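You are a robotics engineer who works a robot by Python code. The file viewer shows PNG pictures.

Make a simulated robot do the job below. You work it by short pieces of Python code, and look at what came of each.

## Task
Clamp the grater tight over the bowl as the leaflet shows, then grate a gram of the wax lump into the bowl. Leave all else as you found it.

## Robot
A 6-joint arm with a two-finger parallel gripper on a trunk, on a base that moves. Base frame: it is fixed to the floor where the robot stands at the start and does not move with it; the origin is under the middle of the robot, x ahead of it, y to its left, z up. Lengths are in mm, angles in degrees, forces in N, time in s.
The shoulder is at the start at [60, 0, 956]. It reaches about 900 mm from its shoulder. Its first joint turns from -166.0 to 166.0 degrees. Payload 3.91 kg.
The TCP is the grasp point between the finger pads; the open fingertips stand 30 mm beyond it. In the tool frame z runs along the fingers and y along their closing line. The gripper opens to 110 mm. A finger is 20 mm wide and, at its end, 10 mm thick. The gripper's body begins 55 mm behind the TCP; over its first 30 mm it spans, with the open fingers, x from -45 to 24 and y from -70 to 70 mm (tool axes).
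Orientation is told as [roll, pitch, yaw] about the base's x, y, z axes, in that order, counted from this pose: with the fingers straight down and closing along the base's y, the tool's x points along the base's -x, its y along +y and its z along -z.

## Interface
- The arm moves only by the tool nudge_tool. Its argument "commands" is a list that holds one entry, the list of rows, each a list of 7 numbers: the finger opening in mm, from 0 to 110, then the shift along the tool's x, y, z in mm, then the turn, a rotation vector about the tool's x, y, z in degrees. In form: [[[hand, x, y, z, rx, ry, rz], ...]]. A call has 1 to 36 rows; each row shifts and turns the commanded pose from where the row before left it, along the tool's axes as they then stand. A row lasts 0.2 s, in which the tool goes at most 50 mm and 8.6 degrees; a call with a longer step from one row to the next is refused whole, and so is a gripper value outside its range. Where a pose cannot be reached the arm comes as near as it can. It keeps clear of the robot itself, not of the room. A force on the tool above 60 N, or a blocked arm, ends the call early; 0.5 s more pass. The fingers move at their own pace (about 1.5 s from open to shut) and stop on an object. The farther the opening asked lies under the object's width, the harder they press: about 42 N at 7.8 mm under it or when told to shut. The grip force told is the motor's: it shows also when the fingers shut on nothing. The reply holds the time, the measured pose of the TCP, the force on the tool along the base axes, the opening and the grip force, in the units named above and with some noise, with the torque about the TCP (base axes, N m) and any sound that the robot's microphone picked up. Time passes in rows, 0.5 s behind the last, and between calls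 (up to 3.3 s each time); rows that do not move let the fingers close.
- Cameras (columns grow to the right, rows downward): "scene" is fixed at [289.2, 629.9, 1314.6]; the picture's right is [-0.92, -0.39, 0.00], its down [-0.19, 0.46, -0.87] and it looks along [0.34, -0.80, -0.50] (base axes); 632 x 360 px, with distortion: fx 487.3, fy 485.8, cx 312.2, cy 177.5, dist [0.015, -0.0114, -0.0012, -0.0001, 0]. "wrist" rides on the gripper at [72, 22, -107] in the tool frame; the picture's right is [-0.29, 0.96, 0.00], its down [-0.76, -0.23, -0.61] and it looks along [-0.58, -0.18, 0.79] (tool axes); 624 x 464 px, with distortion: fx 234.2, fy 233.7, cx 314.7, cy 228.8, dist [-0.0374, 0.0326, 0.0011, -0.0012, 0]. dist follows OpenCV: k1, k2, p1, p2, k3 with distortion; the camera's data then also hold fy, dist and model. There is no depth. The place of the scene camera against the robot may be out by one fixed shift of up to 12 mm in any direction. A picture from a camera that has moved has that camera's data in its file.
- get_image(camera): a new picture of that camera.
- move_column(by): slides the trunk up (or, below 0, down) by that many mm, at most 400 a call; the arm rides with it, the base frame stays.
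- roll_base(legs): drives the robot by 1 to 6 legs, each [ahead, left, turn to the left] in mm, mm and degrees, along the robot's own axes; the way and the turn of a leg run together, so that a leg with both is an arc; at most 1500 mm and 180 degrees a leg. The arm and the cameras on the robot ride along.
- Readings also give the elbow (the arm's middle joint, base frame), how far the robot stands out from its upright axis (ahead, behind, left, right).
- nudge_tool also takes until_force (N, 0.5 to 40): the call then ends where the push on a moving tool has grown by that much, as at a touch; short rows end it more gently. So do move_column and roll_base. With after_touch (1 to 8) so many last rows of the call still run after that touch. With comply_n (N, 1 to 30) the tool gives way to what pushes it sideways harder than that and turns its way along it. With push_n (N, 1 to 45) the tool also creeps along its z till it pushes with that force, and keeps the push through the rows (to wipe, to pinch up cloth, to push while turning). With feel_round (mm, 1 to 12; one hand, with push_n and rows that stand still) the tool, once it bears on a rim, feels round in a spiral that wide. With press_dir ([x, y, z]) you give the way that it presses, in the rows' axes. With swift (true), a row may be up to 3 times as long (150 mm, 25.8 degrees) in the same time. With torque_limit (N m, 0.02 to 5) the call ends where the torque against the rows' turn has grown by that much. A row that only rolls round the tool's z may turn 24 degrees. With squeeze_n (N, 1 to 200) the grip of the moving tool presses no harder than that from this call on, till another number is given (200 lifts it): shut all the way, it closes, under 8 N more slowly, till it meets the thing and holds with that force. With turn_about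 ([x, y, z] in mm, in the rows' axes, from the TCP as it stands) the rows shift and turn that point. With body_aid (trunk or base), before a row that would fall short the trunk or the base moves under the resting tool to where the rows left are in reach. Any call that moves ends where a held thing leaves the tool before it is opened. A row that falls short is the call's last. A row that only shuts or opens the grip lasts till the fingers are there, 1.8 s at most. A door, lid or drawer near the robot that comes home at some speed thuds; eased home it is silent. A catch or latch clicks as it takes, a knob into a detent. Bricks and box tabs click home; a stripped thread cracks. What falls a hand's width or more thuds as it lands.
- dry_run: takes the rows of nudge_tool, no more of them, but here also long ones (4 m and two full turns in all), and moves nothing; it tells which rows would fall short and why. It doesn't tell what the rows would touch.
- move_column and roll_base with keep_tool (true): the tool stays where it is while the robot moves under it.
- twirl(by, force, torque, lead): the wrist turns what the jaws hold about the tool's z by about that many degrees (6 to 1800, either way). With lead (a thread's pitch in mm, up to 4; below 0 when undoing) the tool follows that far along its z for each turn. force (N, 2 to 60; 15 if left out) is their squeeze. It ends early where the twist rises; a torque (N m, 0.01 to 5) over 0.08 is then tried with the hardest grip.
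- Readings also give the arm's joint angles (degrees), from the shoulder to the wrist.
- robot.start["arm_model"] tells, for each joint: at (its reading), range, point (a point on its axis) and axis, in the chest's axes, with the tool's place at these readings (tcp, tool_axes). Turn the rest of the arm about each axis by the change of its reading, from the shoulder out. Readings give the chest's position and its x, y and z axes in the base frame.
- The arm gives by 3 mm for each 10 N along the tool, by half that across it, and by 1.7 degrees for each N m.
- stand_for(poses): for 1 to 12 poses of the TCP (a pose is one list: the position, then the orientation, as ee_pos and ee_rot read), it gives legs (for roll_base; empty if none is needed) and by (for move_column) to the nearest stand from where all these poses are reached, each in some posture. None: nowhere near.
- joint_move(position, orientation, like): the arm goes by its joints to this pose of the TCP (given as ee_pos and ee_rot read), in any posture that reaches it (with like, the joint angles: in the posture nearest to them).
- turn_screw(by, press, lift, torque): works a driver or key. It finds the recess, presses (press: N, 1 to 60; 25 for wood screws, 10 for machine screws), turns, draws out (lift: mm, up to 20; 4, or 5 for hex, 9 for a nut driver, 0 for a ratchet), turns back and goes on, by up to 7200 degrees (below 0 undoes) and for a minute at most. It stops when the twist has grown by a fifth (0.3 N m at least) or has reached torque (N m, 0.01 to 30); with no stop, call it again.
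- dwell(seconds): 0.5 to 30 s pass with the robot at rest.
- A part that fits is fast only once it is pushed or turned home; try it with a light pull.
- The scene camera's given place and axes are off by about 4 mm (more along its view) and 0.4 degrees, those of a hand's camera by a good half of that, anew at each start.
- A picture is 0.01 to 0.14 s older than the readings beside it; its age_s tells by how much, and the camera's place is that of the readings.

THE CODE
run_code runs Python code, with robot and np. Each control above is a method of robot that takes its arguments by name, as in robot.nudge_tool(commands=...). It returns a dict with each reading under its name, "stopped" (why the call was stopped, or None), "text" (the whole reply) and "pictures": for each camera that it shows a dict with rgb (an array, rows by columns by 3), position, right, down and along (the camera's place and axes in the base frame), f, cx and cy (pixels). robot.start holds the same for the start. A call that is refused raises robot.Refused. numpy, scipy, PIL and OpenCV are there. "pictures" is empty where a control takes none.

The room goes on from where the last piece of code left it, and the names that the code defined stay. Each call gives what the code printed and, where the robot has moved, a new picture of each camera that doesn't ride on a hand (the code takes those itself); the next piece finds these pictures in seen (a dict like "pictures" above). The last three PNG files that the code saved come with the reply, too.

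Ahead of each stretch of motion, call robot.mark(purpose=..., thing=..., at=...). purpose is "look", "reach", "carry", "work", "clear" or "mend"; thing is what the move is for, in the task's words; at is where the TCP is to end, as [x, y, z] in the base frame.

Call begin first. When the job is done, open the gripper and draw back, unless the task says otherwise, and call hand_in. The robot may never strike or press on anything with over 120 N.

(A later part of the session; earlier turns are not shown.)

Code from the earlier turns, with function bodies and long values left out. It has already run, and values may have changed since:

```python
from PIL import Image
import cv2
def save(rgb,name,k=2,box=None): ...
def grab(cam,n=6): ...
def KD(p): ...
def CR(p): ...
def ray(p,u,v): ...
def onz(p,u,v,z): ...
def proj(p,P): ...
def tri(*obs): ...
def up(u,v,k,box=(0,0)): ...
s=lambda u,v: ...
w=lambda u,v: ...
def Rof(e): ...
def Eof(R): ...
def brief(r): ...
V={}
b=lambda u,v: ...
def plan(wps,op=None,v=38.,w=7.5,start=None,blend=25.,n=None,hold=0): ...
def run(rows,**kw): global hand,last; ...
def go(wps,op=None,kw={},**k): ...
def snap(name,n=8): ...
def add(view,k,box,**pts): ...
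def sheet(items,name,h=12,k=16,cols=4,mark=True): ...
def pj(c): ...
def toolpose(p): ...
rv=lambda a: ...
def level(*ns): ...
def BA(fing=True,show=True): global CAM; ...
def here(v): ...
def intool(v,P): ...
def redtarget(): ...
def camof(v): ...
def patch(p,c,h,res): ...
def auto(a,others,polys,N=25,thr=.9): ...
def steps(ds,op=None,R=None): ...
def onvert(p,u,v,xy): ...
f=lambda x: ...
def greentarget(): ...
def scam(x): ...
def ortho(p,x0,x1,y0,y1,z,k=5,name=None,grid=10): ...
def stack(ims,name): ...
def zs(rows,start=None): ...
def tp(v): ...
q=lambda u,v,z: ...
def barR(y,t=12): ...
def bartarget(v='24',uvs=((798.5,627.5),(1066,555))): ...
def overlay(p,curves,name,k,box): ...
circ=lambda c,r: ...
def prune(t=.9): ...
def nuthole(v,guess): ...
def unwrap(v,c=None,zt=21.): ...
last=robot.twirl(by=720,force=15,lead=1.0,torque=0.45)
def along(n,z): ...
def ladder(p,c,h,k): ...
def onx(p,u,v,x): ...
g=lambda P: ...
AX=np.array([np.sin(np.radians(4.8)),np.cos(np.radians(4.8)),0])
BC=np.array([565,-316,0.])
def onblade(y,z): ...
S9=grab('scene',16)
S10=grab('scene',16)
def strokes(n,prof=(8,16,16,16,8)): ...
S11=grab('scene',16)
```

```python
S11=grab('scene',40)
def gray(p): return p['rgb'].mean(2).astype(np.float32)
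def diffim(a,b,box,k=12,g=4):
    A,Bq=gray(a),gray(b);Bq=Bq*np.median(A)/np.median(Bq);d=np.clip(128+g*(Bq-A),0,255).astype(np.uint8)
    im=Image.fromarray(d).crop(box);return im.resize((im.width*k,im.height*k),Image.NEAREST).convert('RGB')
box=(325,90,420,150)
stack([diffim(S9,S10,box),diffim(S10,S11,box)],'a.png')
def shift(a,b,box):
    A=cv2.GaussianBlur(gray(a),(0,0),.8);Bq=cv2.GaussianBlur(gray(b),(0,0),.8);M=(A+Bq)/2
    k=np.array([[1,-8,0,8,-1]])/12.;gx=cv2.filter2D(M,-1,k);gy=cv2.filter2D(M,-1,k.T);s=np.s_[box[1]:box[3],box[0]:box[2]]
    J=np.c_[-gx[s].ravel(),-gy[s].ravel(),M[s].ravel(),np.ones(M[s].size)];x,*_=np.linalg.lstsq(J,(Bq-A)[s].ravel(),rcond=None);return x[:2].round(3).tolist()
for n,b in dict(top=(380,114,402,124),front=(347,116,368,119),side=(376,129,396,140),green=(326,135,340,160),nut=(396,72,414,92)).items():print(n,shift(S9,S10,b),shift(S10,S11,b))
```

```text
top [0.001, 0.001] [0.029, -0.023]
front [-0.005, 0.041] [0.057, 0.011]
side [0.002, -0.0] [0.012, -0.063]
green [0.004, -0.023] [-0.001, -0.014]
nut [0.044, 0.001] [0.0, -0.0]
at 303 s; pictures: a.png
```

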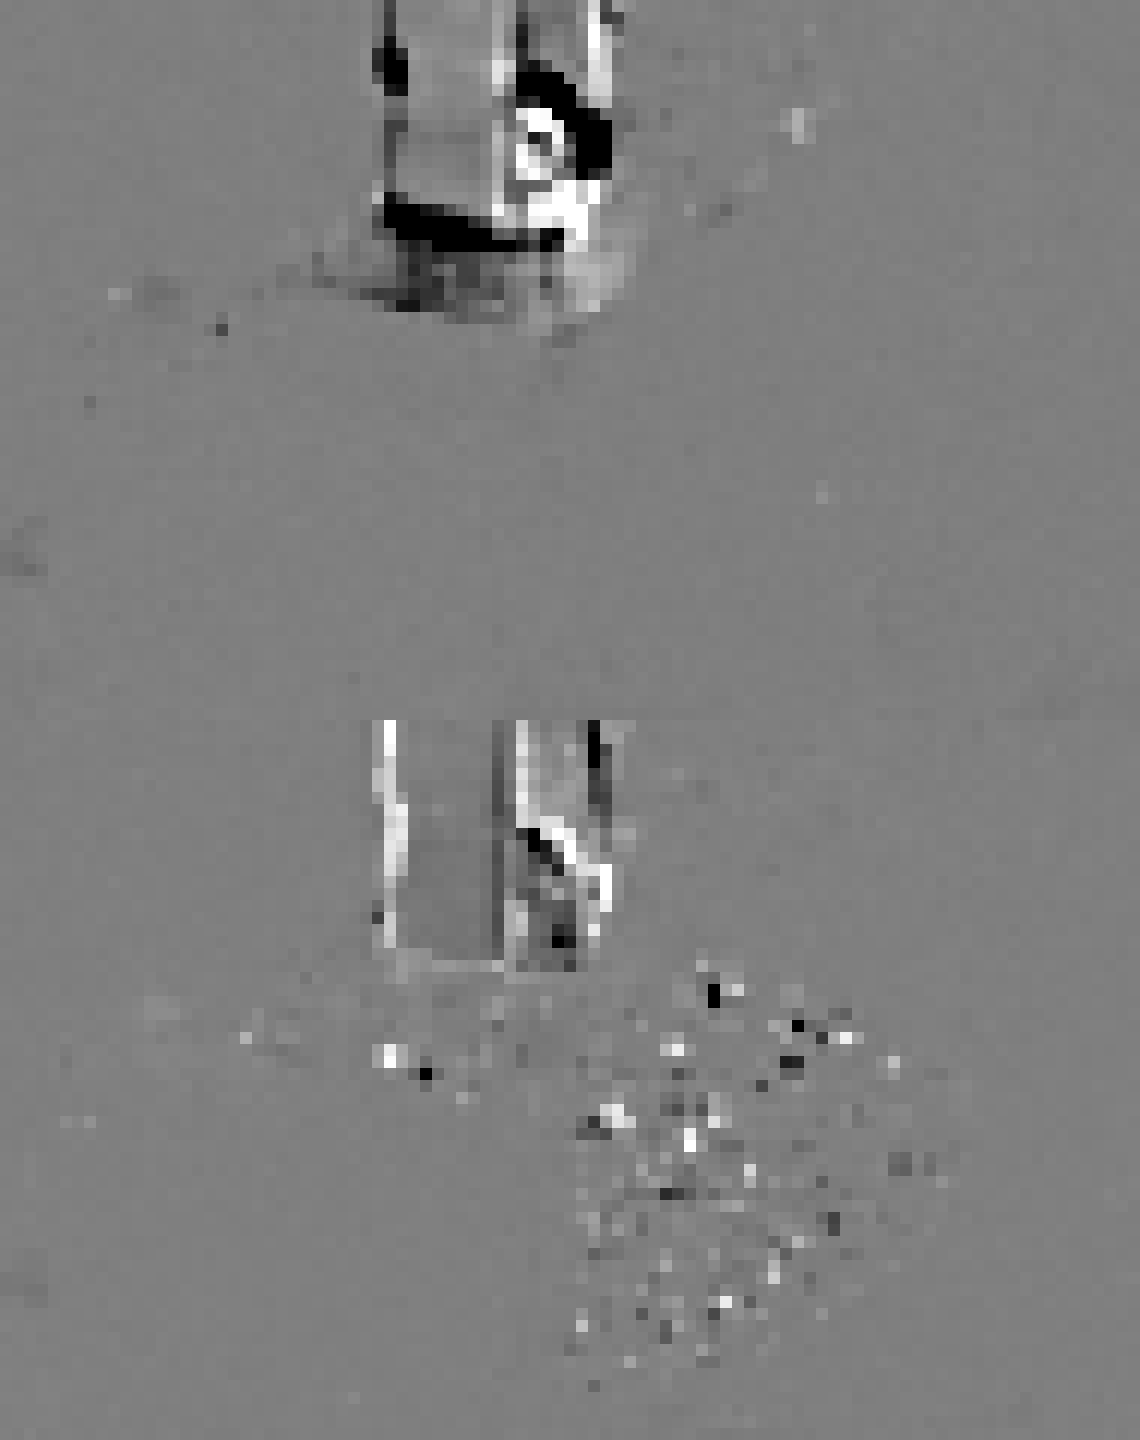

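```python
import inspect
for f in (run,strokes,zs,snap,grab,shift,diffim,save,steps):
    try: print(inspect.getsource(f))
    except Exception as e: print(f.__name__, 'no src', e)
print(last['text'])
print(strokes(1))
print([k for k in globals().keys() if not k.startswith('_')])
```

```text
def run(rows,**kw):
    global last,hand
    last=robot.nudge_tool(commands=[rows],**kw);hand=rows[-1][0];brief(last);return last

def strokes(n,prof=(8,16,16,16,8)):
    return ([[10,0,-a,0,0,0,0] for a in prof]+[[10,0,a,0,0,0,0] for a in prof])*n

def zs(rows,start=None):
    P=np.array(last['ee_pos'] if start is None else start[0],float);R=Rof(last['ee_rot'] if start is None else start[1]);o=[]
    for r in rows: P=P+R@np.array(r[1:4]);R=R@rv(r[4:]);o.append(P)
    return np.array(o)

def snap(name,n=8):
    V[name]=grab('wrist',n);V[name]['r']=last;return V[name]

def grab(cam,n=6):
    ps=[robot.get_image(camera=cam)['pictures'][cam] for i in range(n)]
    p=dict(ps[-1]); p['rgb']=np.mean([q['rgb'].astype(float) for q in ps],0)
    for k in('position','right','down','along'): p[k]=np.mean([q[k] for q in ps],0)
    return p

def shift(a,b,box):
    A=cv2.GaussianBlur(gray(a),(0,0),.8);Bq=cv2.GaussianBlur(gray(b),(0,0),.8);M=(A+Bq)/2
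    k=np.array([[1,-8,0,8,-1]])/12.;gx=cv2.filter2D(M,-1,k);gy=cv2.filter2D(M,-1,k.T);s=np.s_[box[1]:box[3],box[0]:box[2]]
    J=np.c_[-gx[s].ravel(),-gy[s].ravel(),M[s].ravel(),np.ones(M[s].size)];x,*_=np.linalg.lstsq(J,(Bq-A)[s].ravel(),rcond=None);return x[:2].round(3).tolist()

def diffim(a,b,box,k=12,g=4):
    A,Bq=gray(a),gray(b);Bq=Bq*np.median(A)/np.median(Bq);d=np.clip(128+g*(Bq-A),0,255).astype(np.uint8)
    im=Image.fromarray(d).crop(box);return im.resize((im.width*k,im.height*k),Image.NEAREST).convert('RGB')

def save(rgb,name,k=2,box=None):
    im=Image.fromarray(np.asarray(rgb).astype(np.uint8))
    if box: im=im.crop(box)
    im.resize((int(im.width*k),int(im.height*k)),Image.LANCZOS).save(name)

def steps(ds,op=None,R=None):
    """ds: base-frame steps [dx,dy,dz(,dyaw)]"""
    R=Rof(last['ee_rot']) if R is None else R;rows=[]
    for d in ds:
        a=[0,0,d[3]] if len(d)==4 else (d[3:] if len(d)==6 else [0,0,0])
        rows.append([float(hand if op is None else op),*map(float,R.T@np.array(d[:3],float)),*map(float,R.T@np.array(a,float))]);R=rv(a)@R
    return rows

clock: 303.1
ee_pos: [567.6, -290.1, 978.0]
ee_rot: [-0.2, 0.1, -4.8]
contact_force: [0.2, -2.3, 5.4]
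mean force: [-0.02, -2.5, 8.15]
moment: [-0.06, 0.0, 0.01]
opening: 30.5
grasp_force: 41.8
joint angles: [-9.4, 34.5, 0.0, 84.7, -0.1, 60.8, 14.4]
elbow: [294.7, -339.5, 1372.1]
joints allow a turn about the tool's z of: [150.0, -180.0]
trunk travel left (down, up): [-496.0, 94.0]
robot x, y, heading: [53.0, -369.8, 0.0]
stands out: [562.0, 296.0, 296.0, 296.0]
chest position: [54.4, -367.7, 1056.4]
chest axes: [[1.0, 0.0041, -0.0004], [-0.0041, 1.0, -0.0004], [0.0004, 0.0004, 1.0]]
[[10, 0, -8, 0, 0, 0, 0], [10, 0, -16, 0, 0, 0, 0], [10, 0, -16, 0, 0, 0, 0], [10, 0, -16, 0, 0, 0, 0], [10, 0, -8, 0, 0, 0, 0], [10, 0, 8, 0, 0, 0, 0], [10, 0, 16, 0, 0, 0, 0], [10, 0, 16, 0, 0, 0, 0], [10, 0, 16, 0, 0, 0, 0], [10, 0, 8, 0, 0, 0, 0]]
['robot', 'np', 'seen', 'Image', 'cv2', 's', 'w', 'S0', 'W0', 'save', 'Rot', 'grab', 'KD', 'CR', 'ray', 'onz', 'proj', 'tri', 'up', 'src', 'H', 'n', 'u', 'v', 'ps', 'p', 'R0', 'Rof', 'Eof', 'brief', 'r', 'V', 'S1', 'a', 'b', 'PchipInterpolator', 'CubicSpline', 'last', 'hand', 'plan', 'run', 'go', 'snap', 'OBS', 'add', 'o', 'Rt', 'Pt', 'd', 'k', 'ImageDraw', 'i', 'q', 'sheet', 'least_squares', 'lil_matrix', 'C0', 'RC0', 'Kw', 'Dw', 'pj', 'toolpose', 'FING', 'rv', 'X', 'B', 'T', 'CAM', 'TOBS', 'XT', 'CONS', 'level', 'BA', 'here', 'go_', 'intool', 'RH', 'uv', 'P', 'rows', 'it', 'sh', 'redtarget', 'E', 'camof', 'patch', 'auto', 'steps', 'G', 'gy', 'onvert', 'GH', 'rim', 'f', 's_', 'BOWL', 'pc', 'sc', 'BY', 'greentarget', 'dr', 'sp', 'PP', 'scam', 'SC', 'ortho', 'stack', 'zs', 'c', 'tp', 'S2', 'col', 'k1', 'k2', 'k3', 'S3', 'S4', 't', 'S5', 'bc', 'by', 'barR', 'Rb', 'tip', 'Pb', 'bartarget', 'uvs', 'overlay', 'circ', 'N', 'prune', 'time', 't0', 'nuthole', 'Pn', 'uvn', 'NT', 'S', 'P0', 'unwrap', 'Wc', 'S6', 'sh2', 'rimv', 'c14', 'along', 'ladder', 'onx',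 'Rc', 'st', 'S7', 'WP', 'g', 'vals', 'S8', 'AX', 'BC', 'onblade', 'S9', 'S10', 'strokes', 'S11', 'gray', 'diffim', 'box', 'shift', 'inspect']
at 303 s; pictures: none, as the robot has not moved
```

```python
S12=grab('scene',24); snap('56',12)
save(S12['rgb'],'a.png',2)
save(S12['rgb'],'b.png',10,(325,75,420,160))
save(V['56']['rgb'],'c.png',2)
for bx in ((380,114,402,124),(376,129,396,140),(347,116,368,119)):
    print(shift(S10,S12,bx) if isinstance(S10,dict) else None)
```

```text
[0.03, -0.023]
[0.011, -0.065]
[0.057, 0.01]
at 303 s; pictures: a.png, b.png, c.png
```

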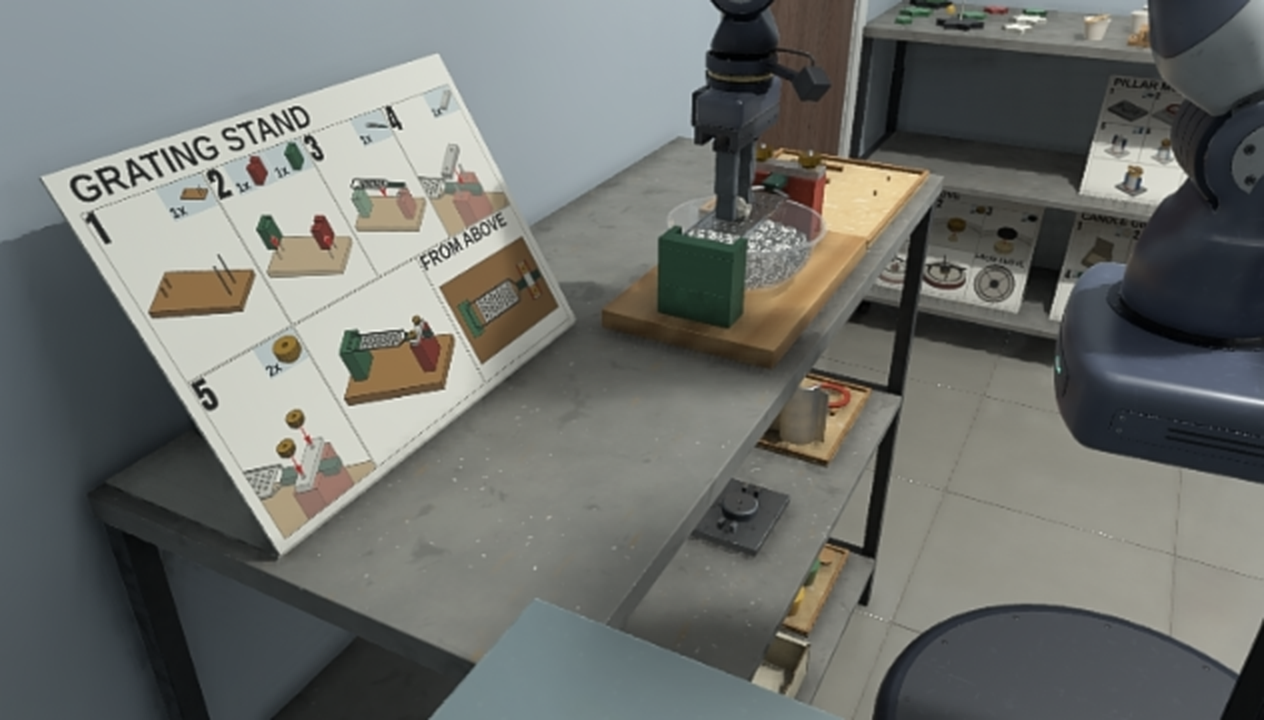

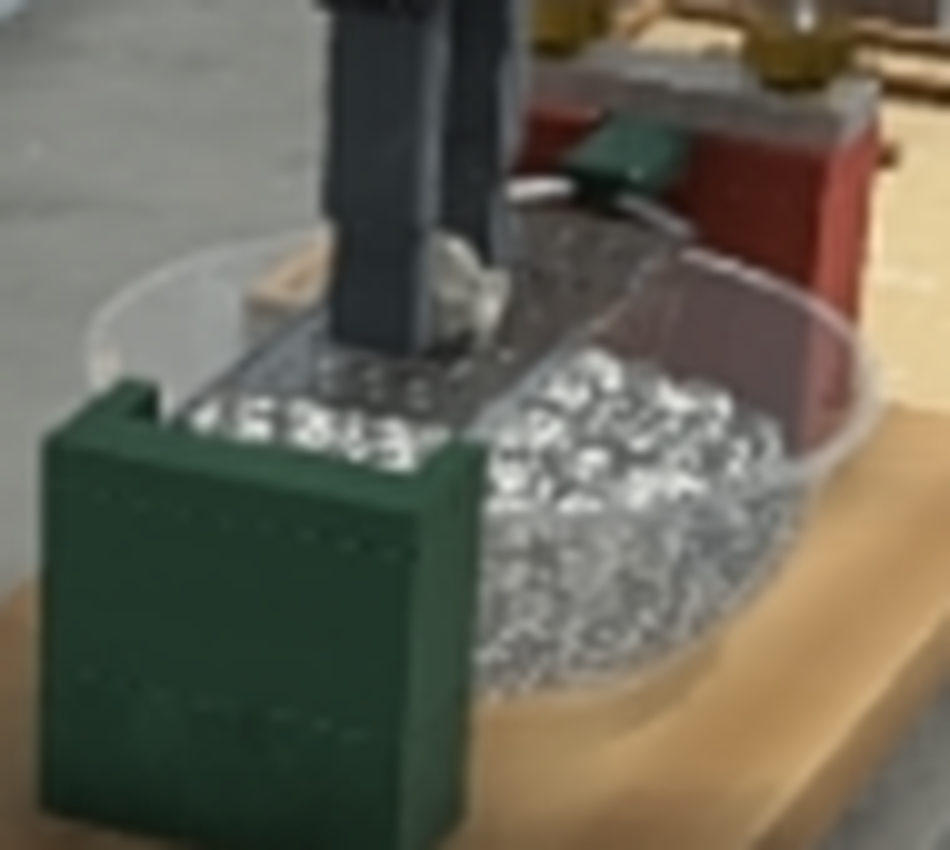

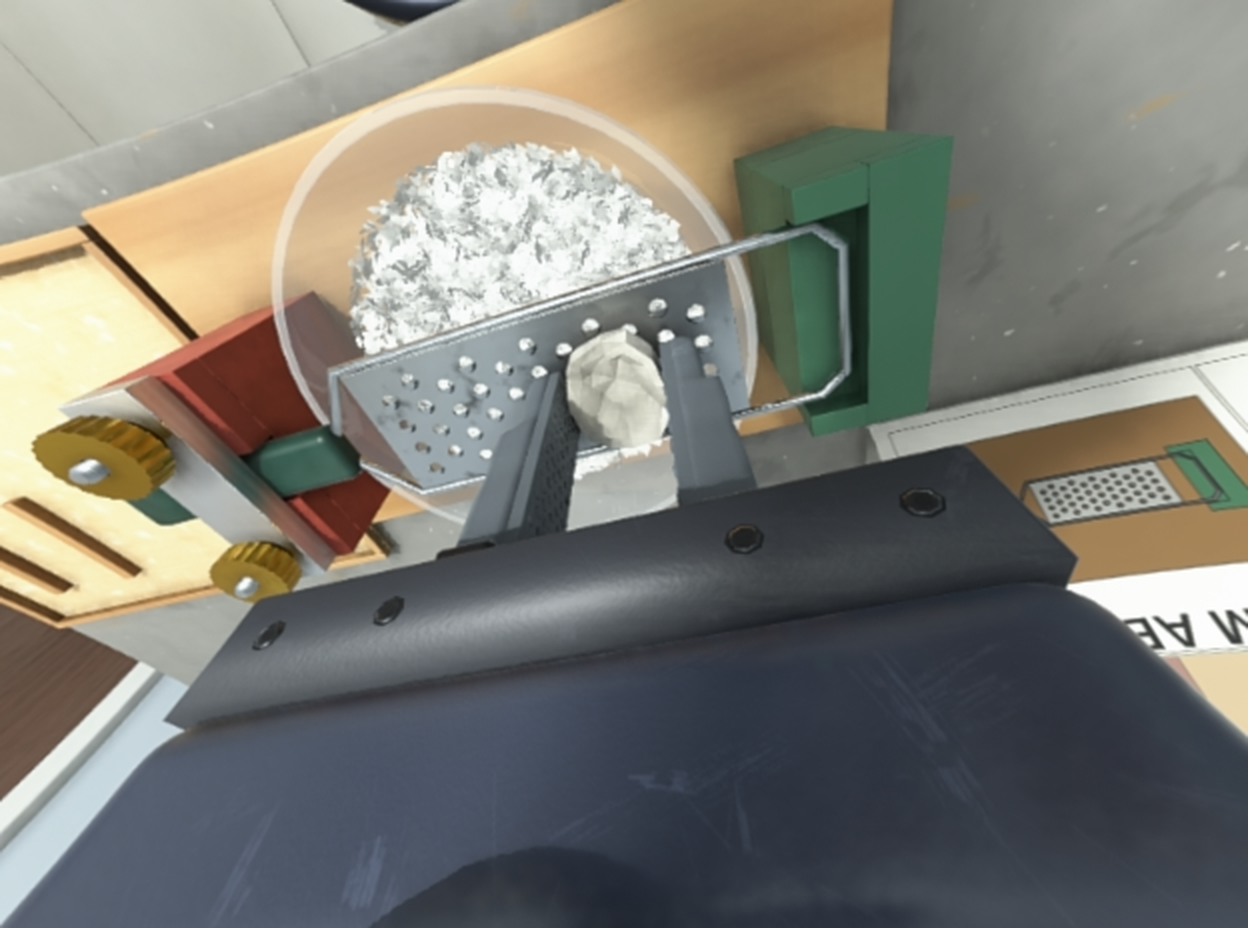

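```python
robot.mark(purpose="work",thing="wax lump",at=[567.3,-290,977])
run(strokes(3)+[[10,0,0,0,0,0,0]]*2,push_n=10)
print(last['text'])
S13=grab('scene',24); snap('57',12)
BX=((380,114,402,124),(376,129,396,140),(347,116,368,119),(332,122,372,158),(385,85,414,100),(395,135,425,160))
for a_,b_ in ((S10,S12),(S12,S13),(S10,S13)):
    print([shift(a_,b_,bx) for bx in BX])
box=(325,75,420,160)
im=Image.new('RGB',(95*8*2,85*8));im.paste(diffim(S10,S12,box,8),(0,0));im.paste(diffim(S12,S13,box,8),(95*8,0));im.save('a.png')
save(V['57']['rgb'],'c.png',2)
```

```text
t 309.7 pos [567.4, -289.9, 977.6] rot [-0.3, 0.1, -4.8] F [-0.4, -3.0, 8.3] M [-0.09, -0.03, -0.02] open 30.7 g 42.4 stop None J [-9.4, 34.6, 0.0, 84.8, -0.1, 60.7, 14.5]
   > mean force: [-0.24, -3.44, 9.49]
   > joints allow a turn about the tool's z of: [150.0, -180.0]
clock: 309.7
ee_pos: [567.4, -289.9, 977.6]
ee_rot: [-0.3, 0.1, -4.8]
contact_force: [-0.4, -3.0, 8.3]
mean force: [-0.24, -3.44, 9.49]
moment: [-0.09, -0.03, -0.02]
opening: 30.7
grasp_force: 42.4
joint angles: [-9.4, 34.6, 0.0, 84.8, -0.1, 60.7, 14.5]
elbow: [294.7, -339.5, 1372.1]
joints allow a turn about the tool's z of: [150.0, -180.0]
trunk travel left (down, up): [-496.0, 94.0]
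robot x, y, heading: [53.0, -369.8, 0.0]
stands out: [562.0, 296.0, 296.0, 296.0]
chest position: [54.4, -367.7, 1056.4]
chest axes: [[1.0, 0.0041, -0.0003], [-0.0041, 1.0, -0.0003], [0.0003, 0.0003, 1.0]]
[[0.03, -0.023], [0.011, -0.065], [0.057, 0.01], [0.017, 0.013], [-0.015, -0.015], [0.105, -0.138]]
[[-0.036, 0.025], [-0.002, 0.056], [-0.006, 0.001], [0.032, 0.063], [0.007, 0.001], [-0.028, 0.037]]
[[-0.015, 0.003], [0.008, -0.012], [0.05, 0.012], [0.048, 0.077], [-0.007, -0.015], [0.076, -0.1]]
at 310 s; pictures: scene, a.png, c.png
```

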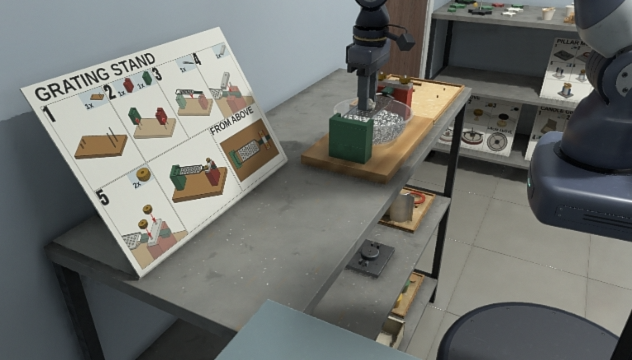

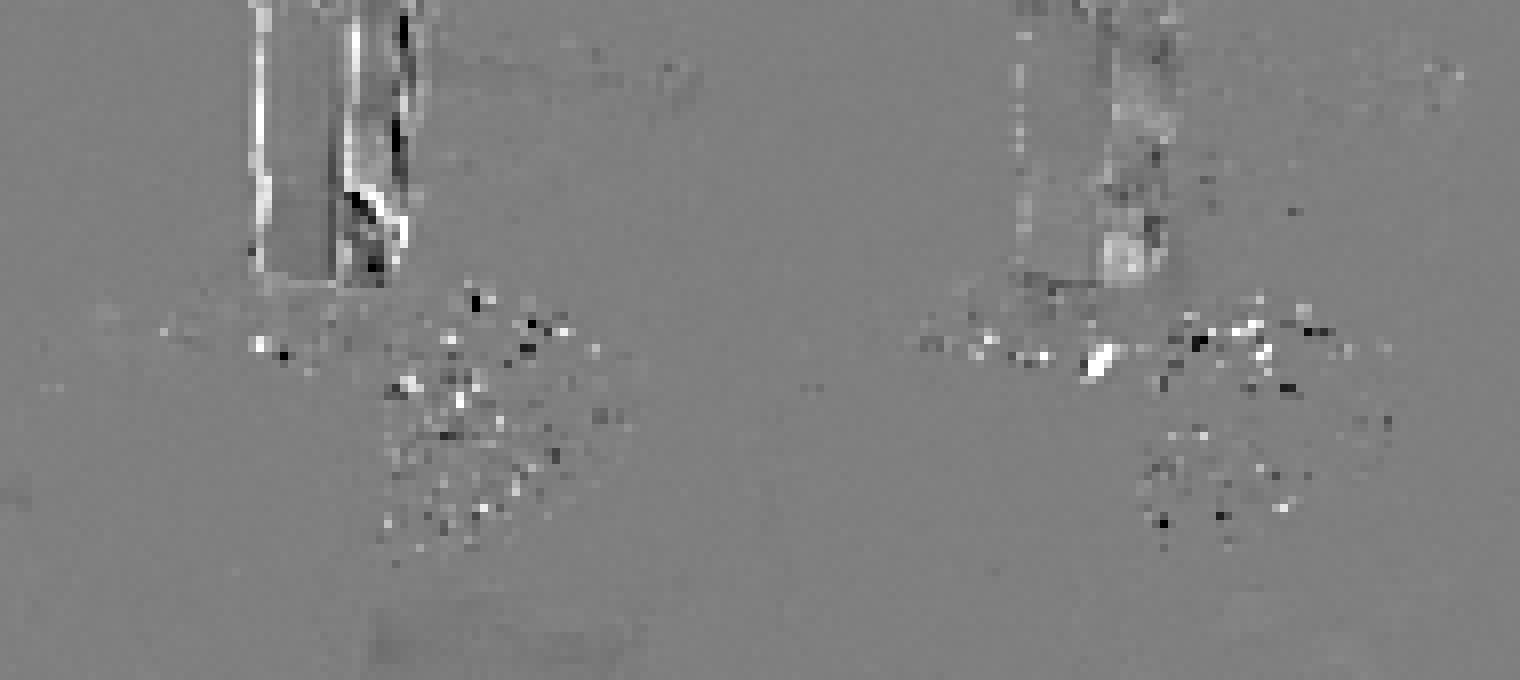

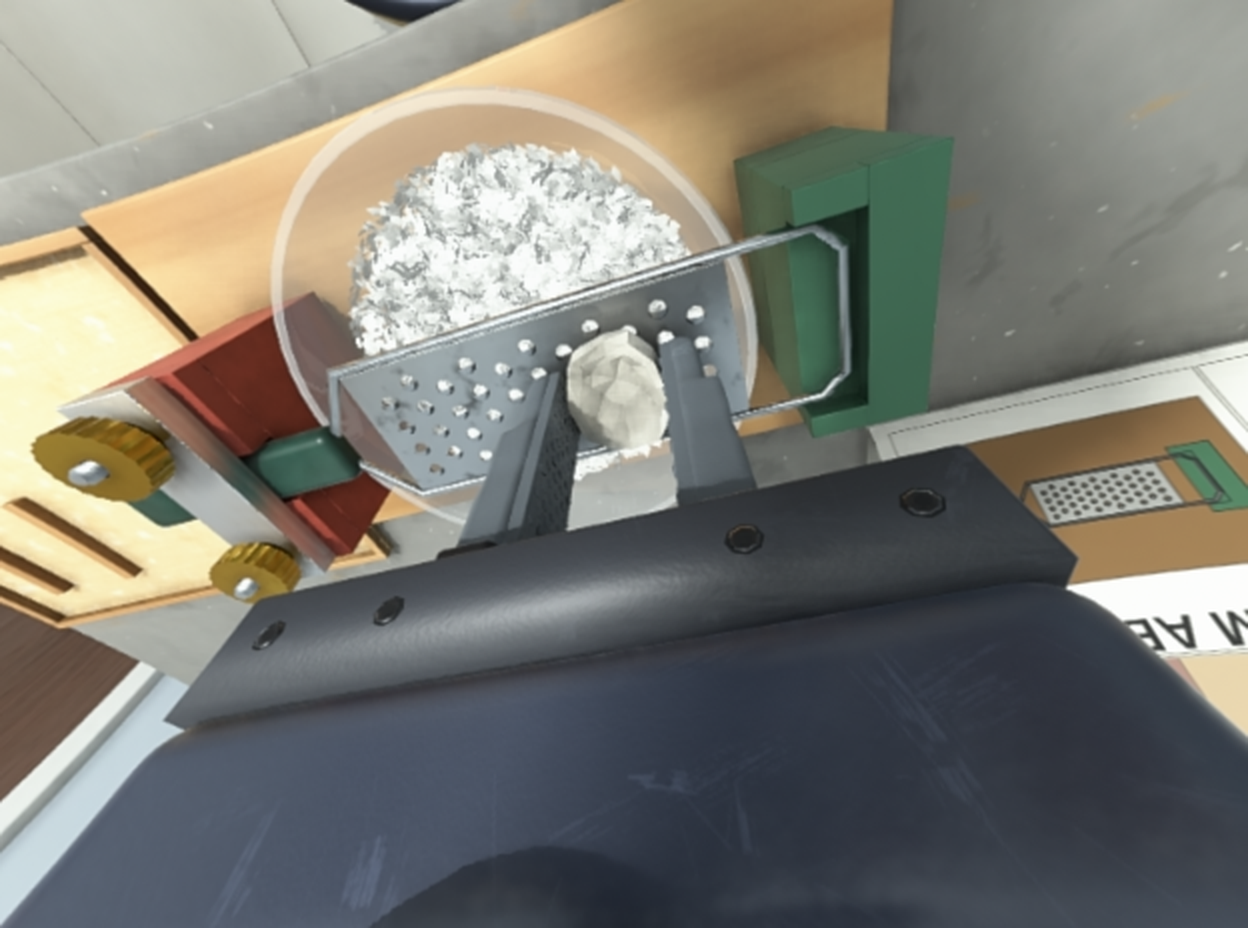

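```python
def align(a,b,box,mode=cv2.MOTION_AFFINE):
    A=gray(a);Bq=gray(b);m=np.zeros(A.shape,np.uint8);m[box[1]:box[3],box[0]:box[2]]=1
    W=np.eye(2,3,dtype=np.float32)
    sub=lambda I:I[box[1]:box[3],box[0]:box[2]]
    (dx,dy),_=cv2.phaseCorrelate(sub(A),sub(Bq));W[0,2]=dx+box[0];W[1,2]=dy+box[1]
    cc,W=cv2.findTransformECC(sub(A).copy(),Bq,W,mode,(3,200,1e-7),None,1)
    W[:,2]-=W[:,:2]@np.array(box[:2],np.float32)
    o=dict(b);o['rgb']=cv2.warpAffine(b['rgb'].astype(np.float32),W,(A.shape[1],A.shape[0]),flags=cv2.INTER_LANCZOS4|cv2.WARP_INVERSE_MAP).clip(0,255)
    return o,W,cc
hb=(205,90,295,145)
a56,W,cc=align(V['54'],V['56'],hb);print(W,cc)
a57,W,cc=align(V['54'],V['57'],hb);print(W,cc)
box=(165,60,355,185)
def crop(p,box,k):
    im=Image.fromarray(p['rgb'].astype(np.uint8)).crop(box);return im.resize((im.width*k,im.height*k),Image.LANCZOS)
k=4
im=Image.new('RGB',(190*k*2,125*k*3))
for i,p in enumerate((V['54'],a56,a57)): im.paste(crop(p,box,k),(0,125*k*i))
for i,(p,q) in enumerate(((V['54'],a56),(a56,a57),(V['54'],a57))): im.paste(diffim(p,q,box,k,3),(190*k,125*k*i))
im.save('a.png')
```

```text
[[ 1.   -0.01  2.95]
 [ 0.    1.   -1.06]] 0.9403320289191284
[[ 1.   -0.    2.18]
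 [ 0.    1.   -0.66]] 0.9547578380975179
at 310 s; pictures: a.png
```

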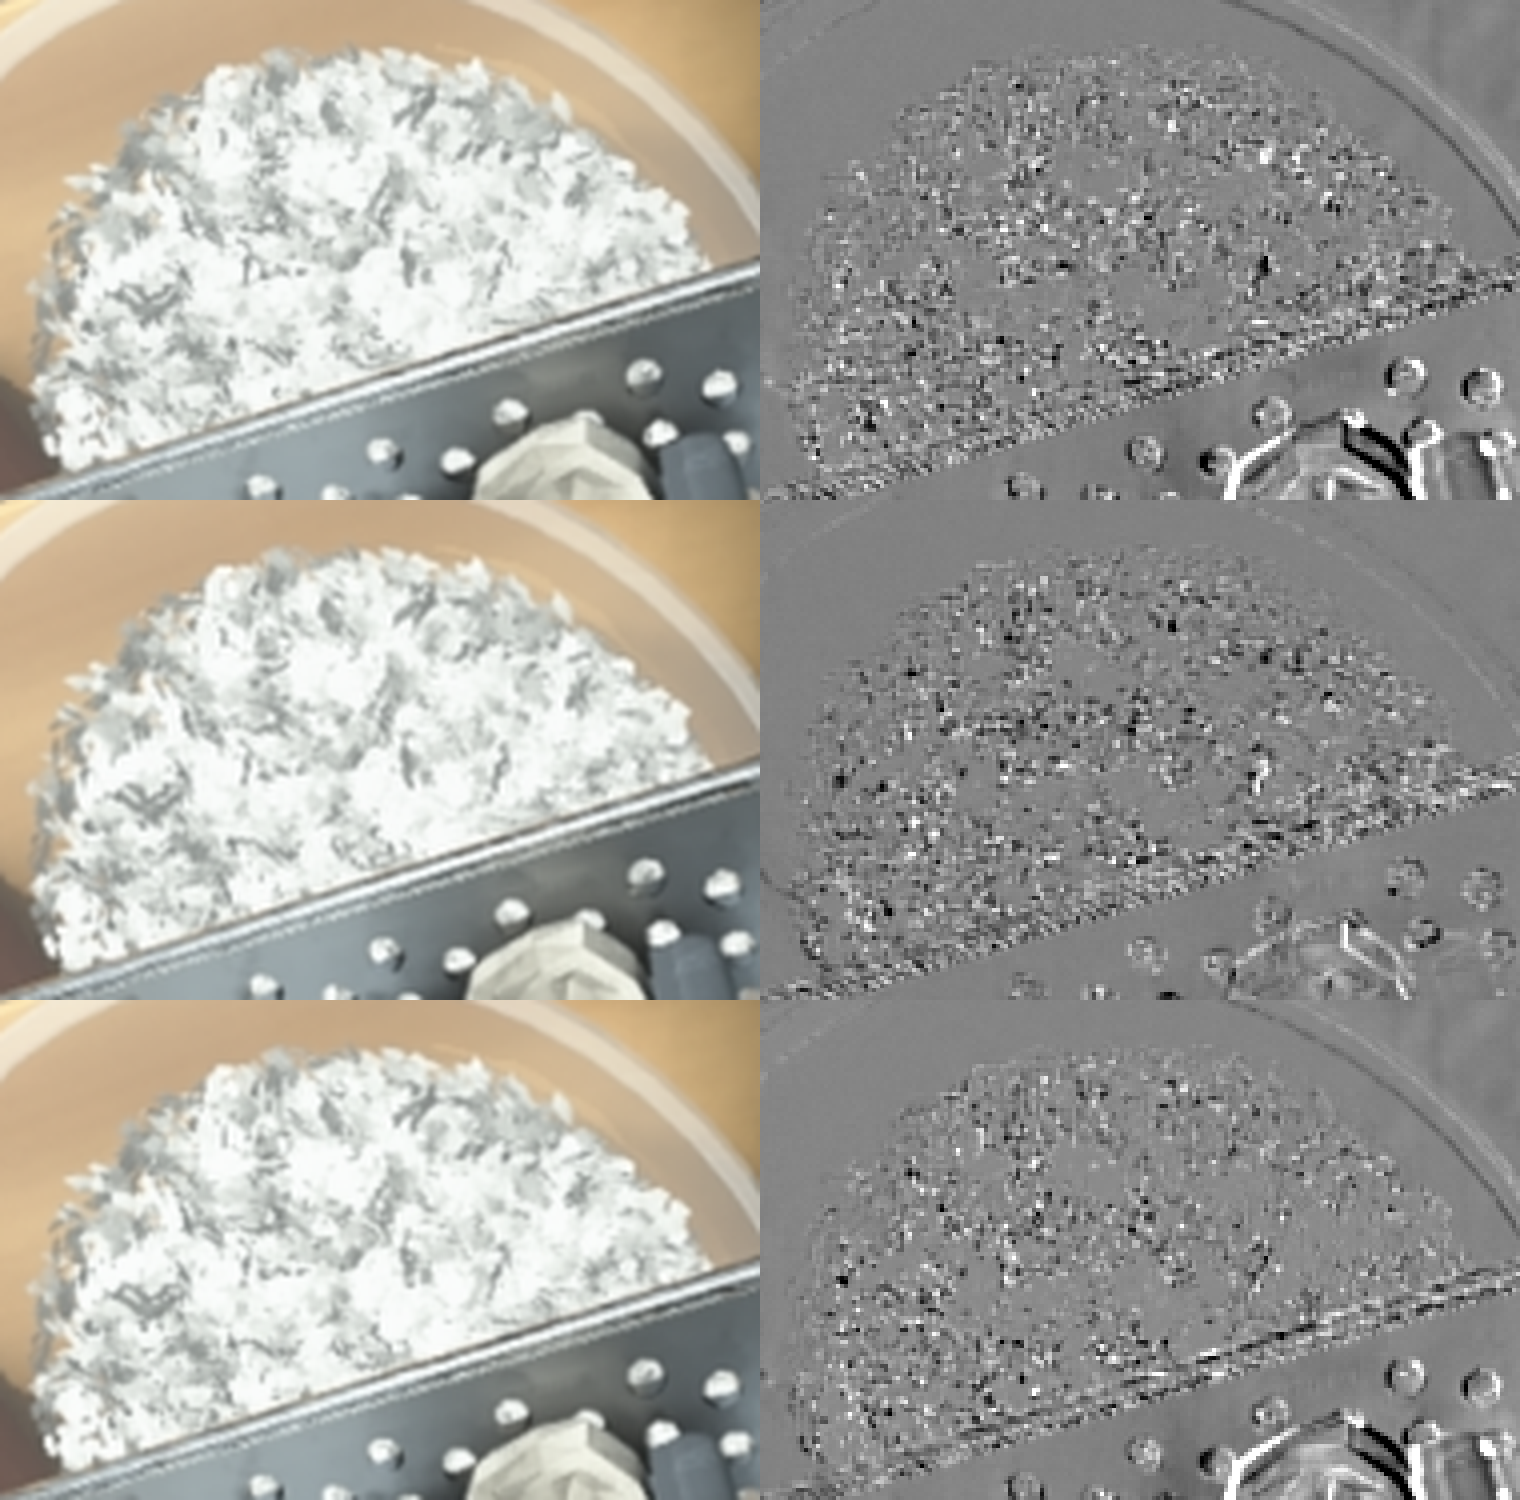

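```python
box=(342,104,410,136);k=16
im=Image.new('RGB',(68*k,32*k*3))
for i,p in enumerate((S10,S12,S13)): im.paste(crop(p,box,k),(0,32*k*i))
im.save('a.png')
gb=(346,28,392,74)
print('gripper shift in scene',shift(S10,S12,gb),shift(S12,S13,gb))
wb=(288,170,328,220);fb=(332,170,362,240);bb=(195,180,250,235)
print('wax',shift(V['56'],V['57'],wb),'finger',shift(V['56'],V['57'],fb),'blade',shift(V['56'],V['57'],bb))
box=(270,150,350,240);k=9
im=Image.new('RGB',(80*k*2,90*k*2))
for i,p in enumerate((V['54'],V['56'],V['57'])): im.paste(crop(p,box,k),(80*k*(i%2),90*k*(i//2)))
im.paste(diffim(V['56'],V['57'],box,k,4),(80*k,90*k));im.save('b.png')
print(robot.get_image(camera='scene').keys())
```

```text
gripper shift in scene [0.231, 0.039] [0.042, 0.295]
wax [0.138, 0.323] finger [-0.124, 0.484] blade [-0.202, 0.569]
dict_keys(['stopped', 'text', 'taken', 'pictures'])
at 310 s; pictures: a.png, b.png
```

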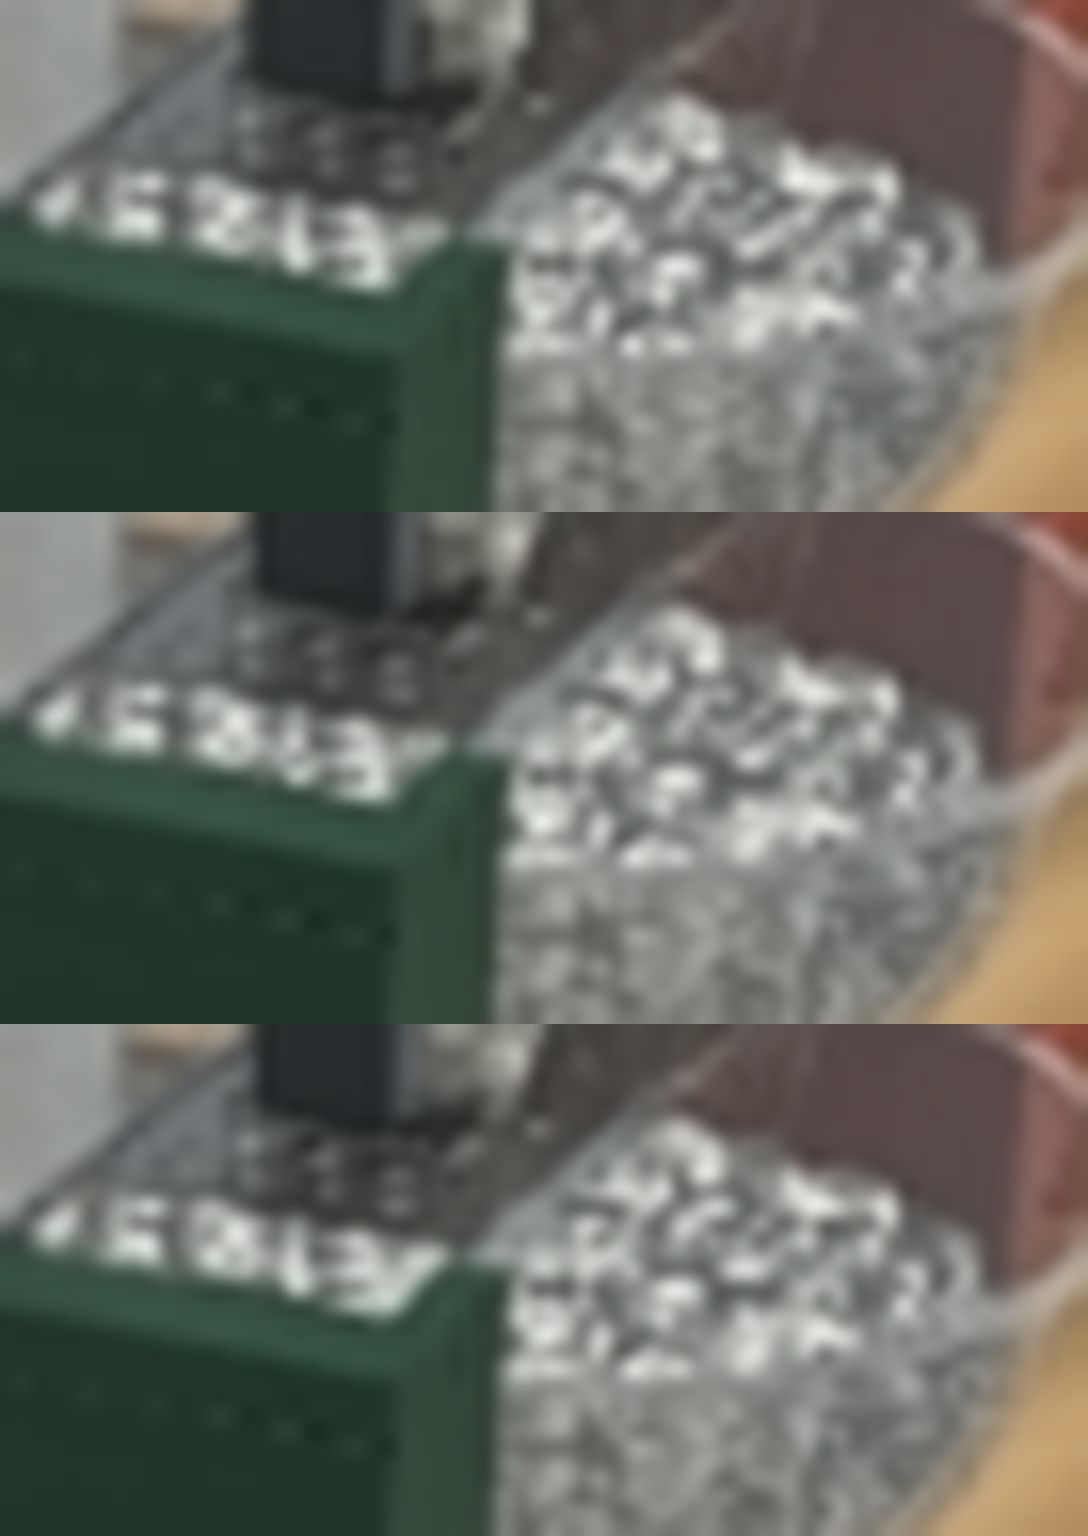

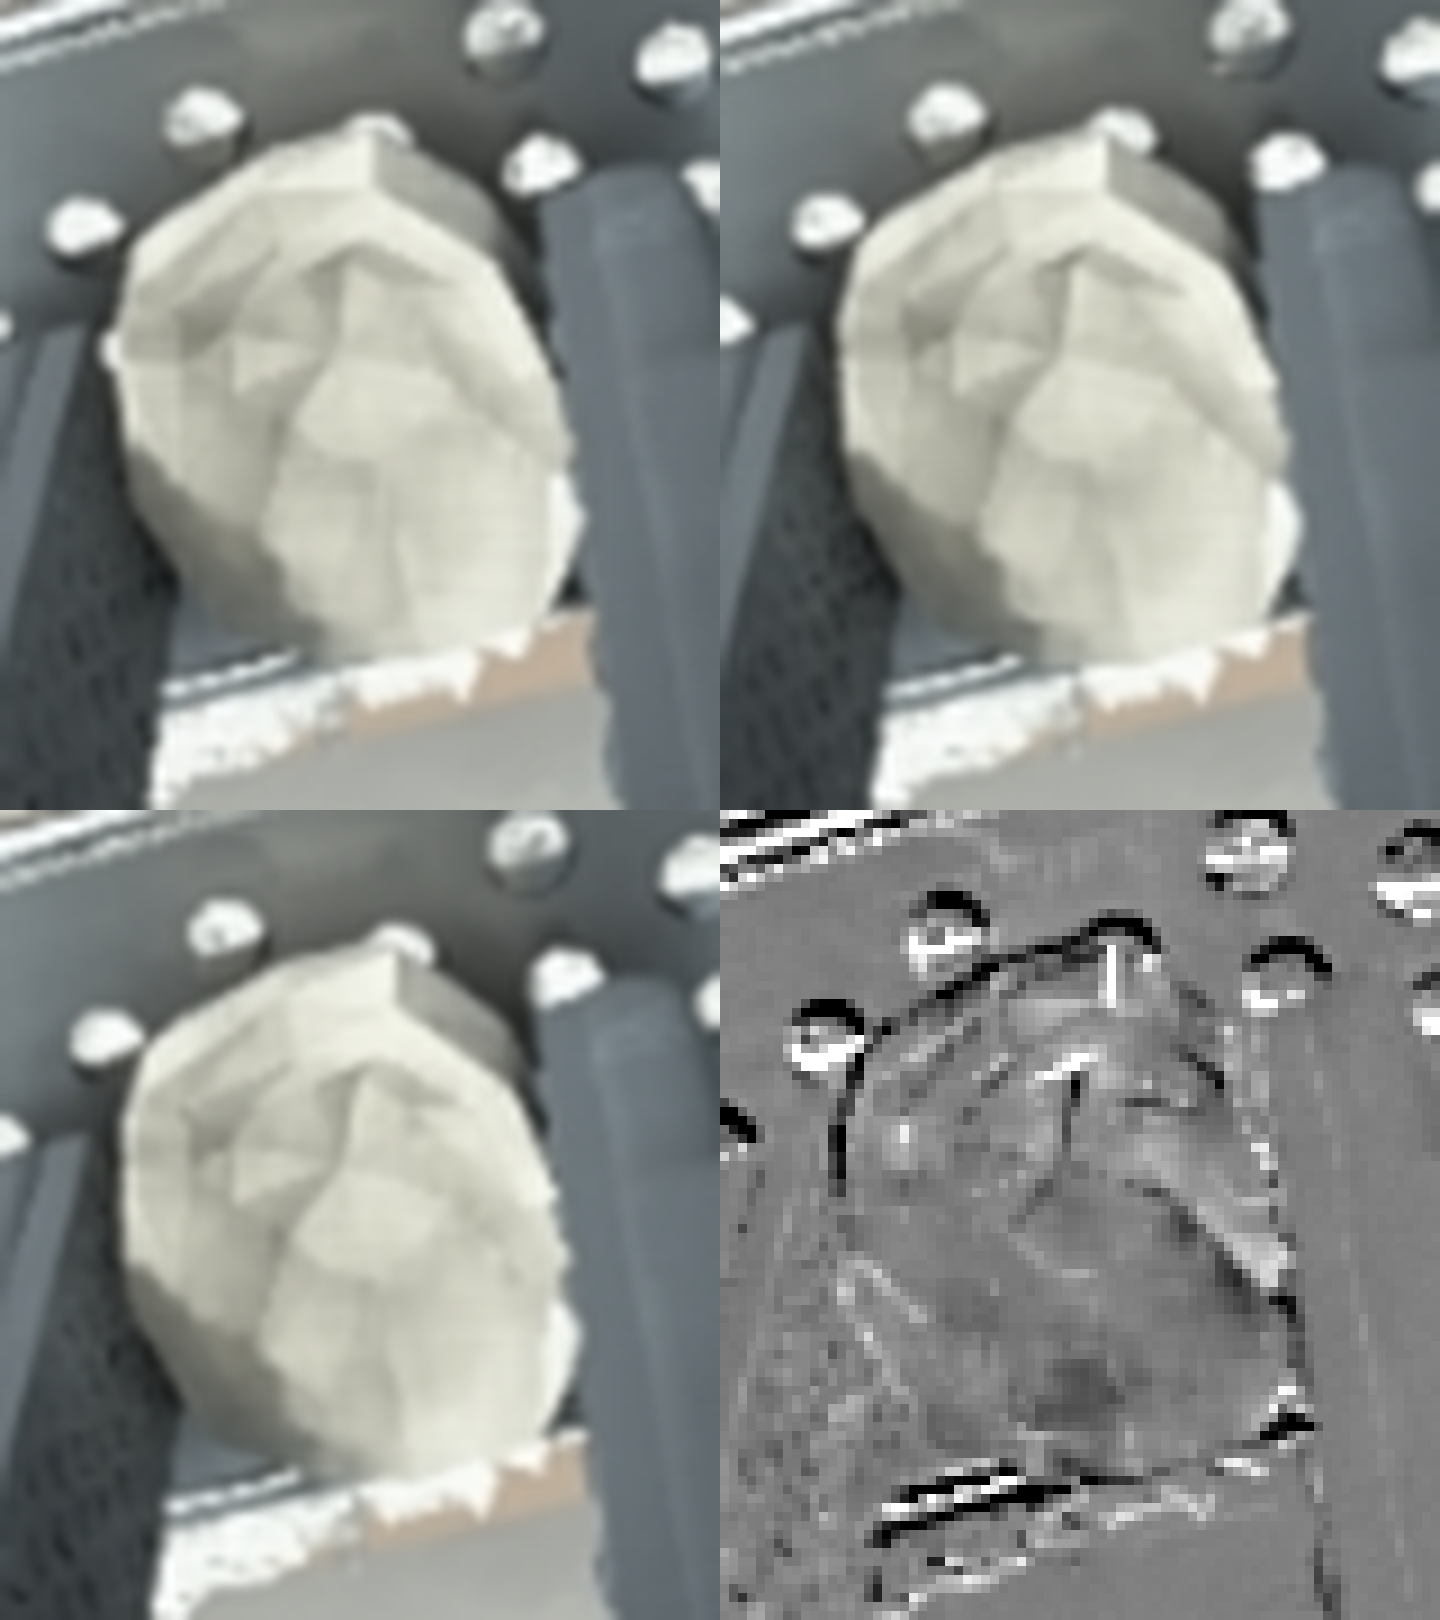

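```python
rows=strokes(7)
r1=run(rows[:35],push_n=10); P1=r1['pictures']; snap('58',10); S14=grab('scene',12)
r2=run(rows[35:],push_n=10); P2=r2['pictures']
S15=grab('scene',24); snap('59',12)
for a_,b_ in ((S13,S15),(S10,S15)):
    print([shift(a_,b_,bx) for bx in BX[:5]],'gripper',shift(a_,b_,gb))
print('wax',shift(V['57'],V['59'],wb),'blade',shift(V['57'],V['59'],bb))
box=(325,75,420,160)
im=Image.new('RGB',(95*8*2,85*8));im.paste(diffim(S13,S15,box,8),(0,0));im.paste(diffim(S10,S15,box,8),(95*8,0));im.save('a.png')
box=(270,150,350,240);k=9
im=Image.new('RGB',(80*k*2,90*k*2))
for i,p in enumerate((V['57'],V['58'],V['59'])): im.paste(crop(p,box,k),(80*k*(i%2),90*k*(i//2)))
im.paste(diffim(V['57'],V['59'],box,k,4),(80*k,90*k));im.save('b.png')
save(P1['wrist']['rgb'] if 'wrist' in P1 else V['58']['rgb'],'c.png',2);print(P1.keys())
```

```text
t 317.1 pos [562.7, -352.0, 976.1] rot [0.3, 0.1, -4.8] F [0.6, 3.0, 11.7] M [0.11, 0.02, 0.01] open 30.3 g 41.7 stop None J [-1.5, 33.1, 0.0, 87.3, 0.4, 59.6, 6.3]
   > joints allow a turn about the tool's z of: [160.0, -180.0]
t 324.5 pos [567.8, -290.3, 975.9] rot [-0.1, 0.1, -4.8] F [-0.4, -2.7, 9.3] M [-0.09, 0.02, -0.01] open 30.2 g 41.8 stop None J [-9.5, 34.6, 0.0, 84.8, 0.0, 60.7, 14.5]
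   > joints allow a turn about the tool's z of: [150.0, -180.0]
[[-0.011, -0.137], [-0.055, 0.006], [-0.078, -0.074], [-0.021, -0.059], [0.0, -0.005]] gripper [0.041, 0.212]
[[-0.042, -0.146], [-0.04, -0.018], [-0.008, -0.052], [0.023, 0.014], [-0.007, -0.02]] gripper [0.322, 0.546]
wax [0.03, 0.272] blade [-1.073, 1.113]
dict_keys([])
at 325 s; pictures: scene, a.png, b.png, c.png
```

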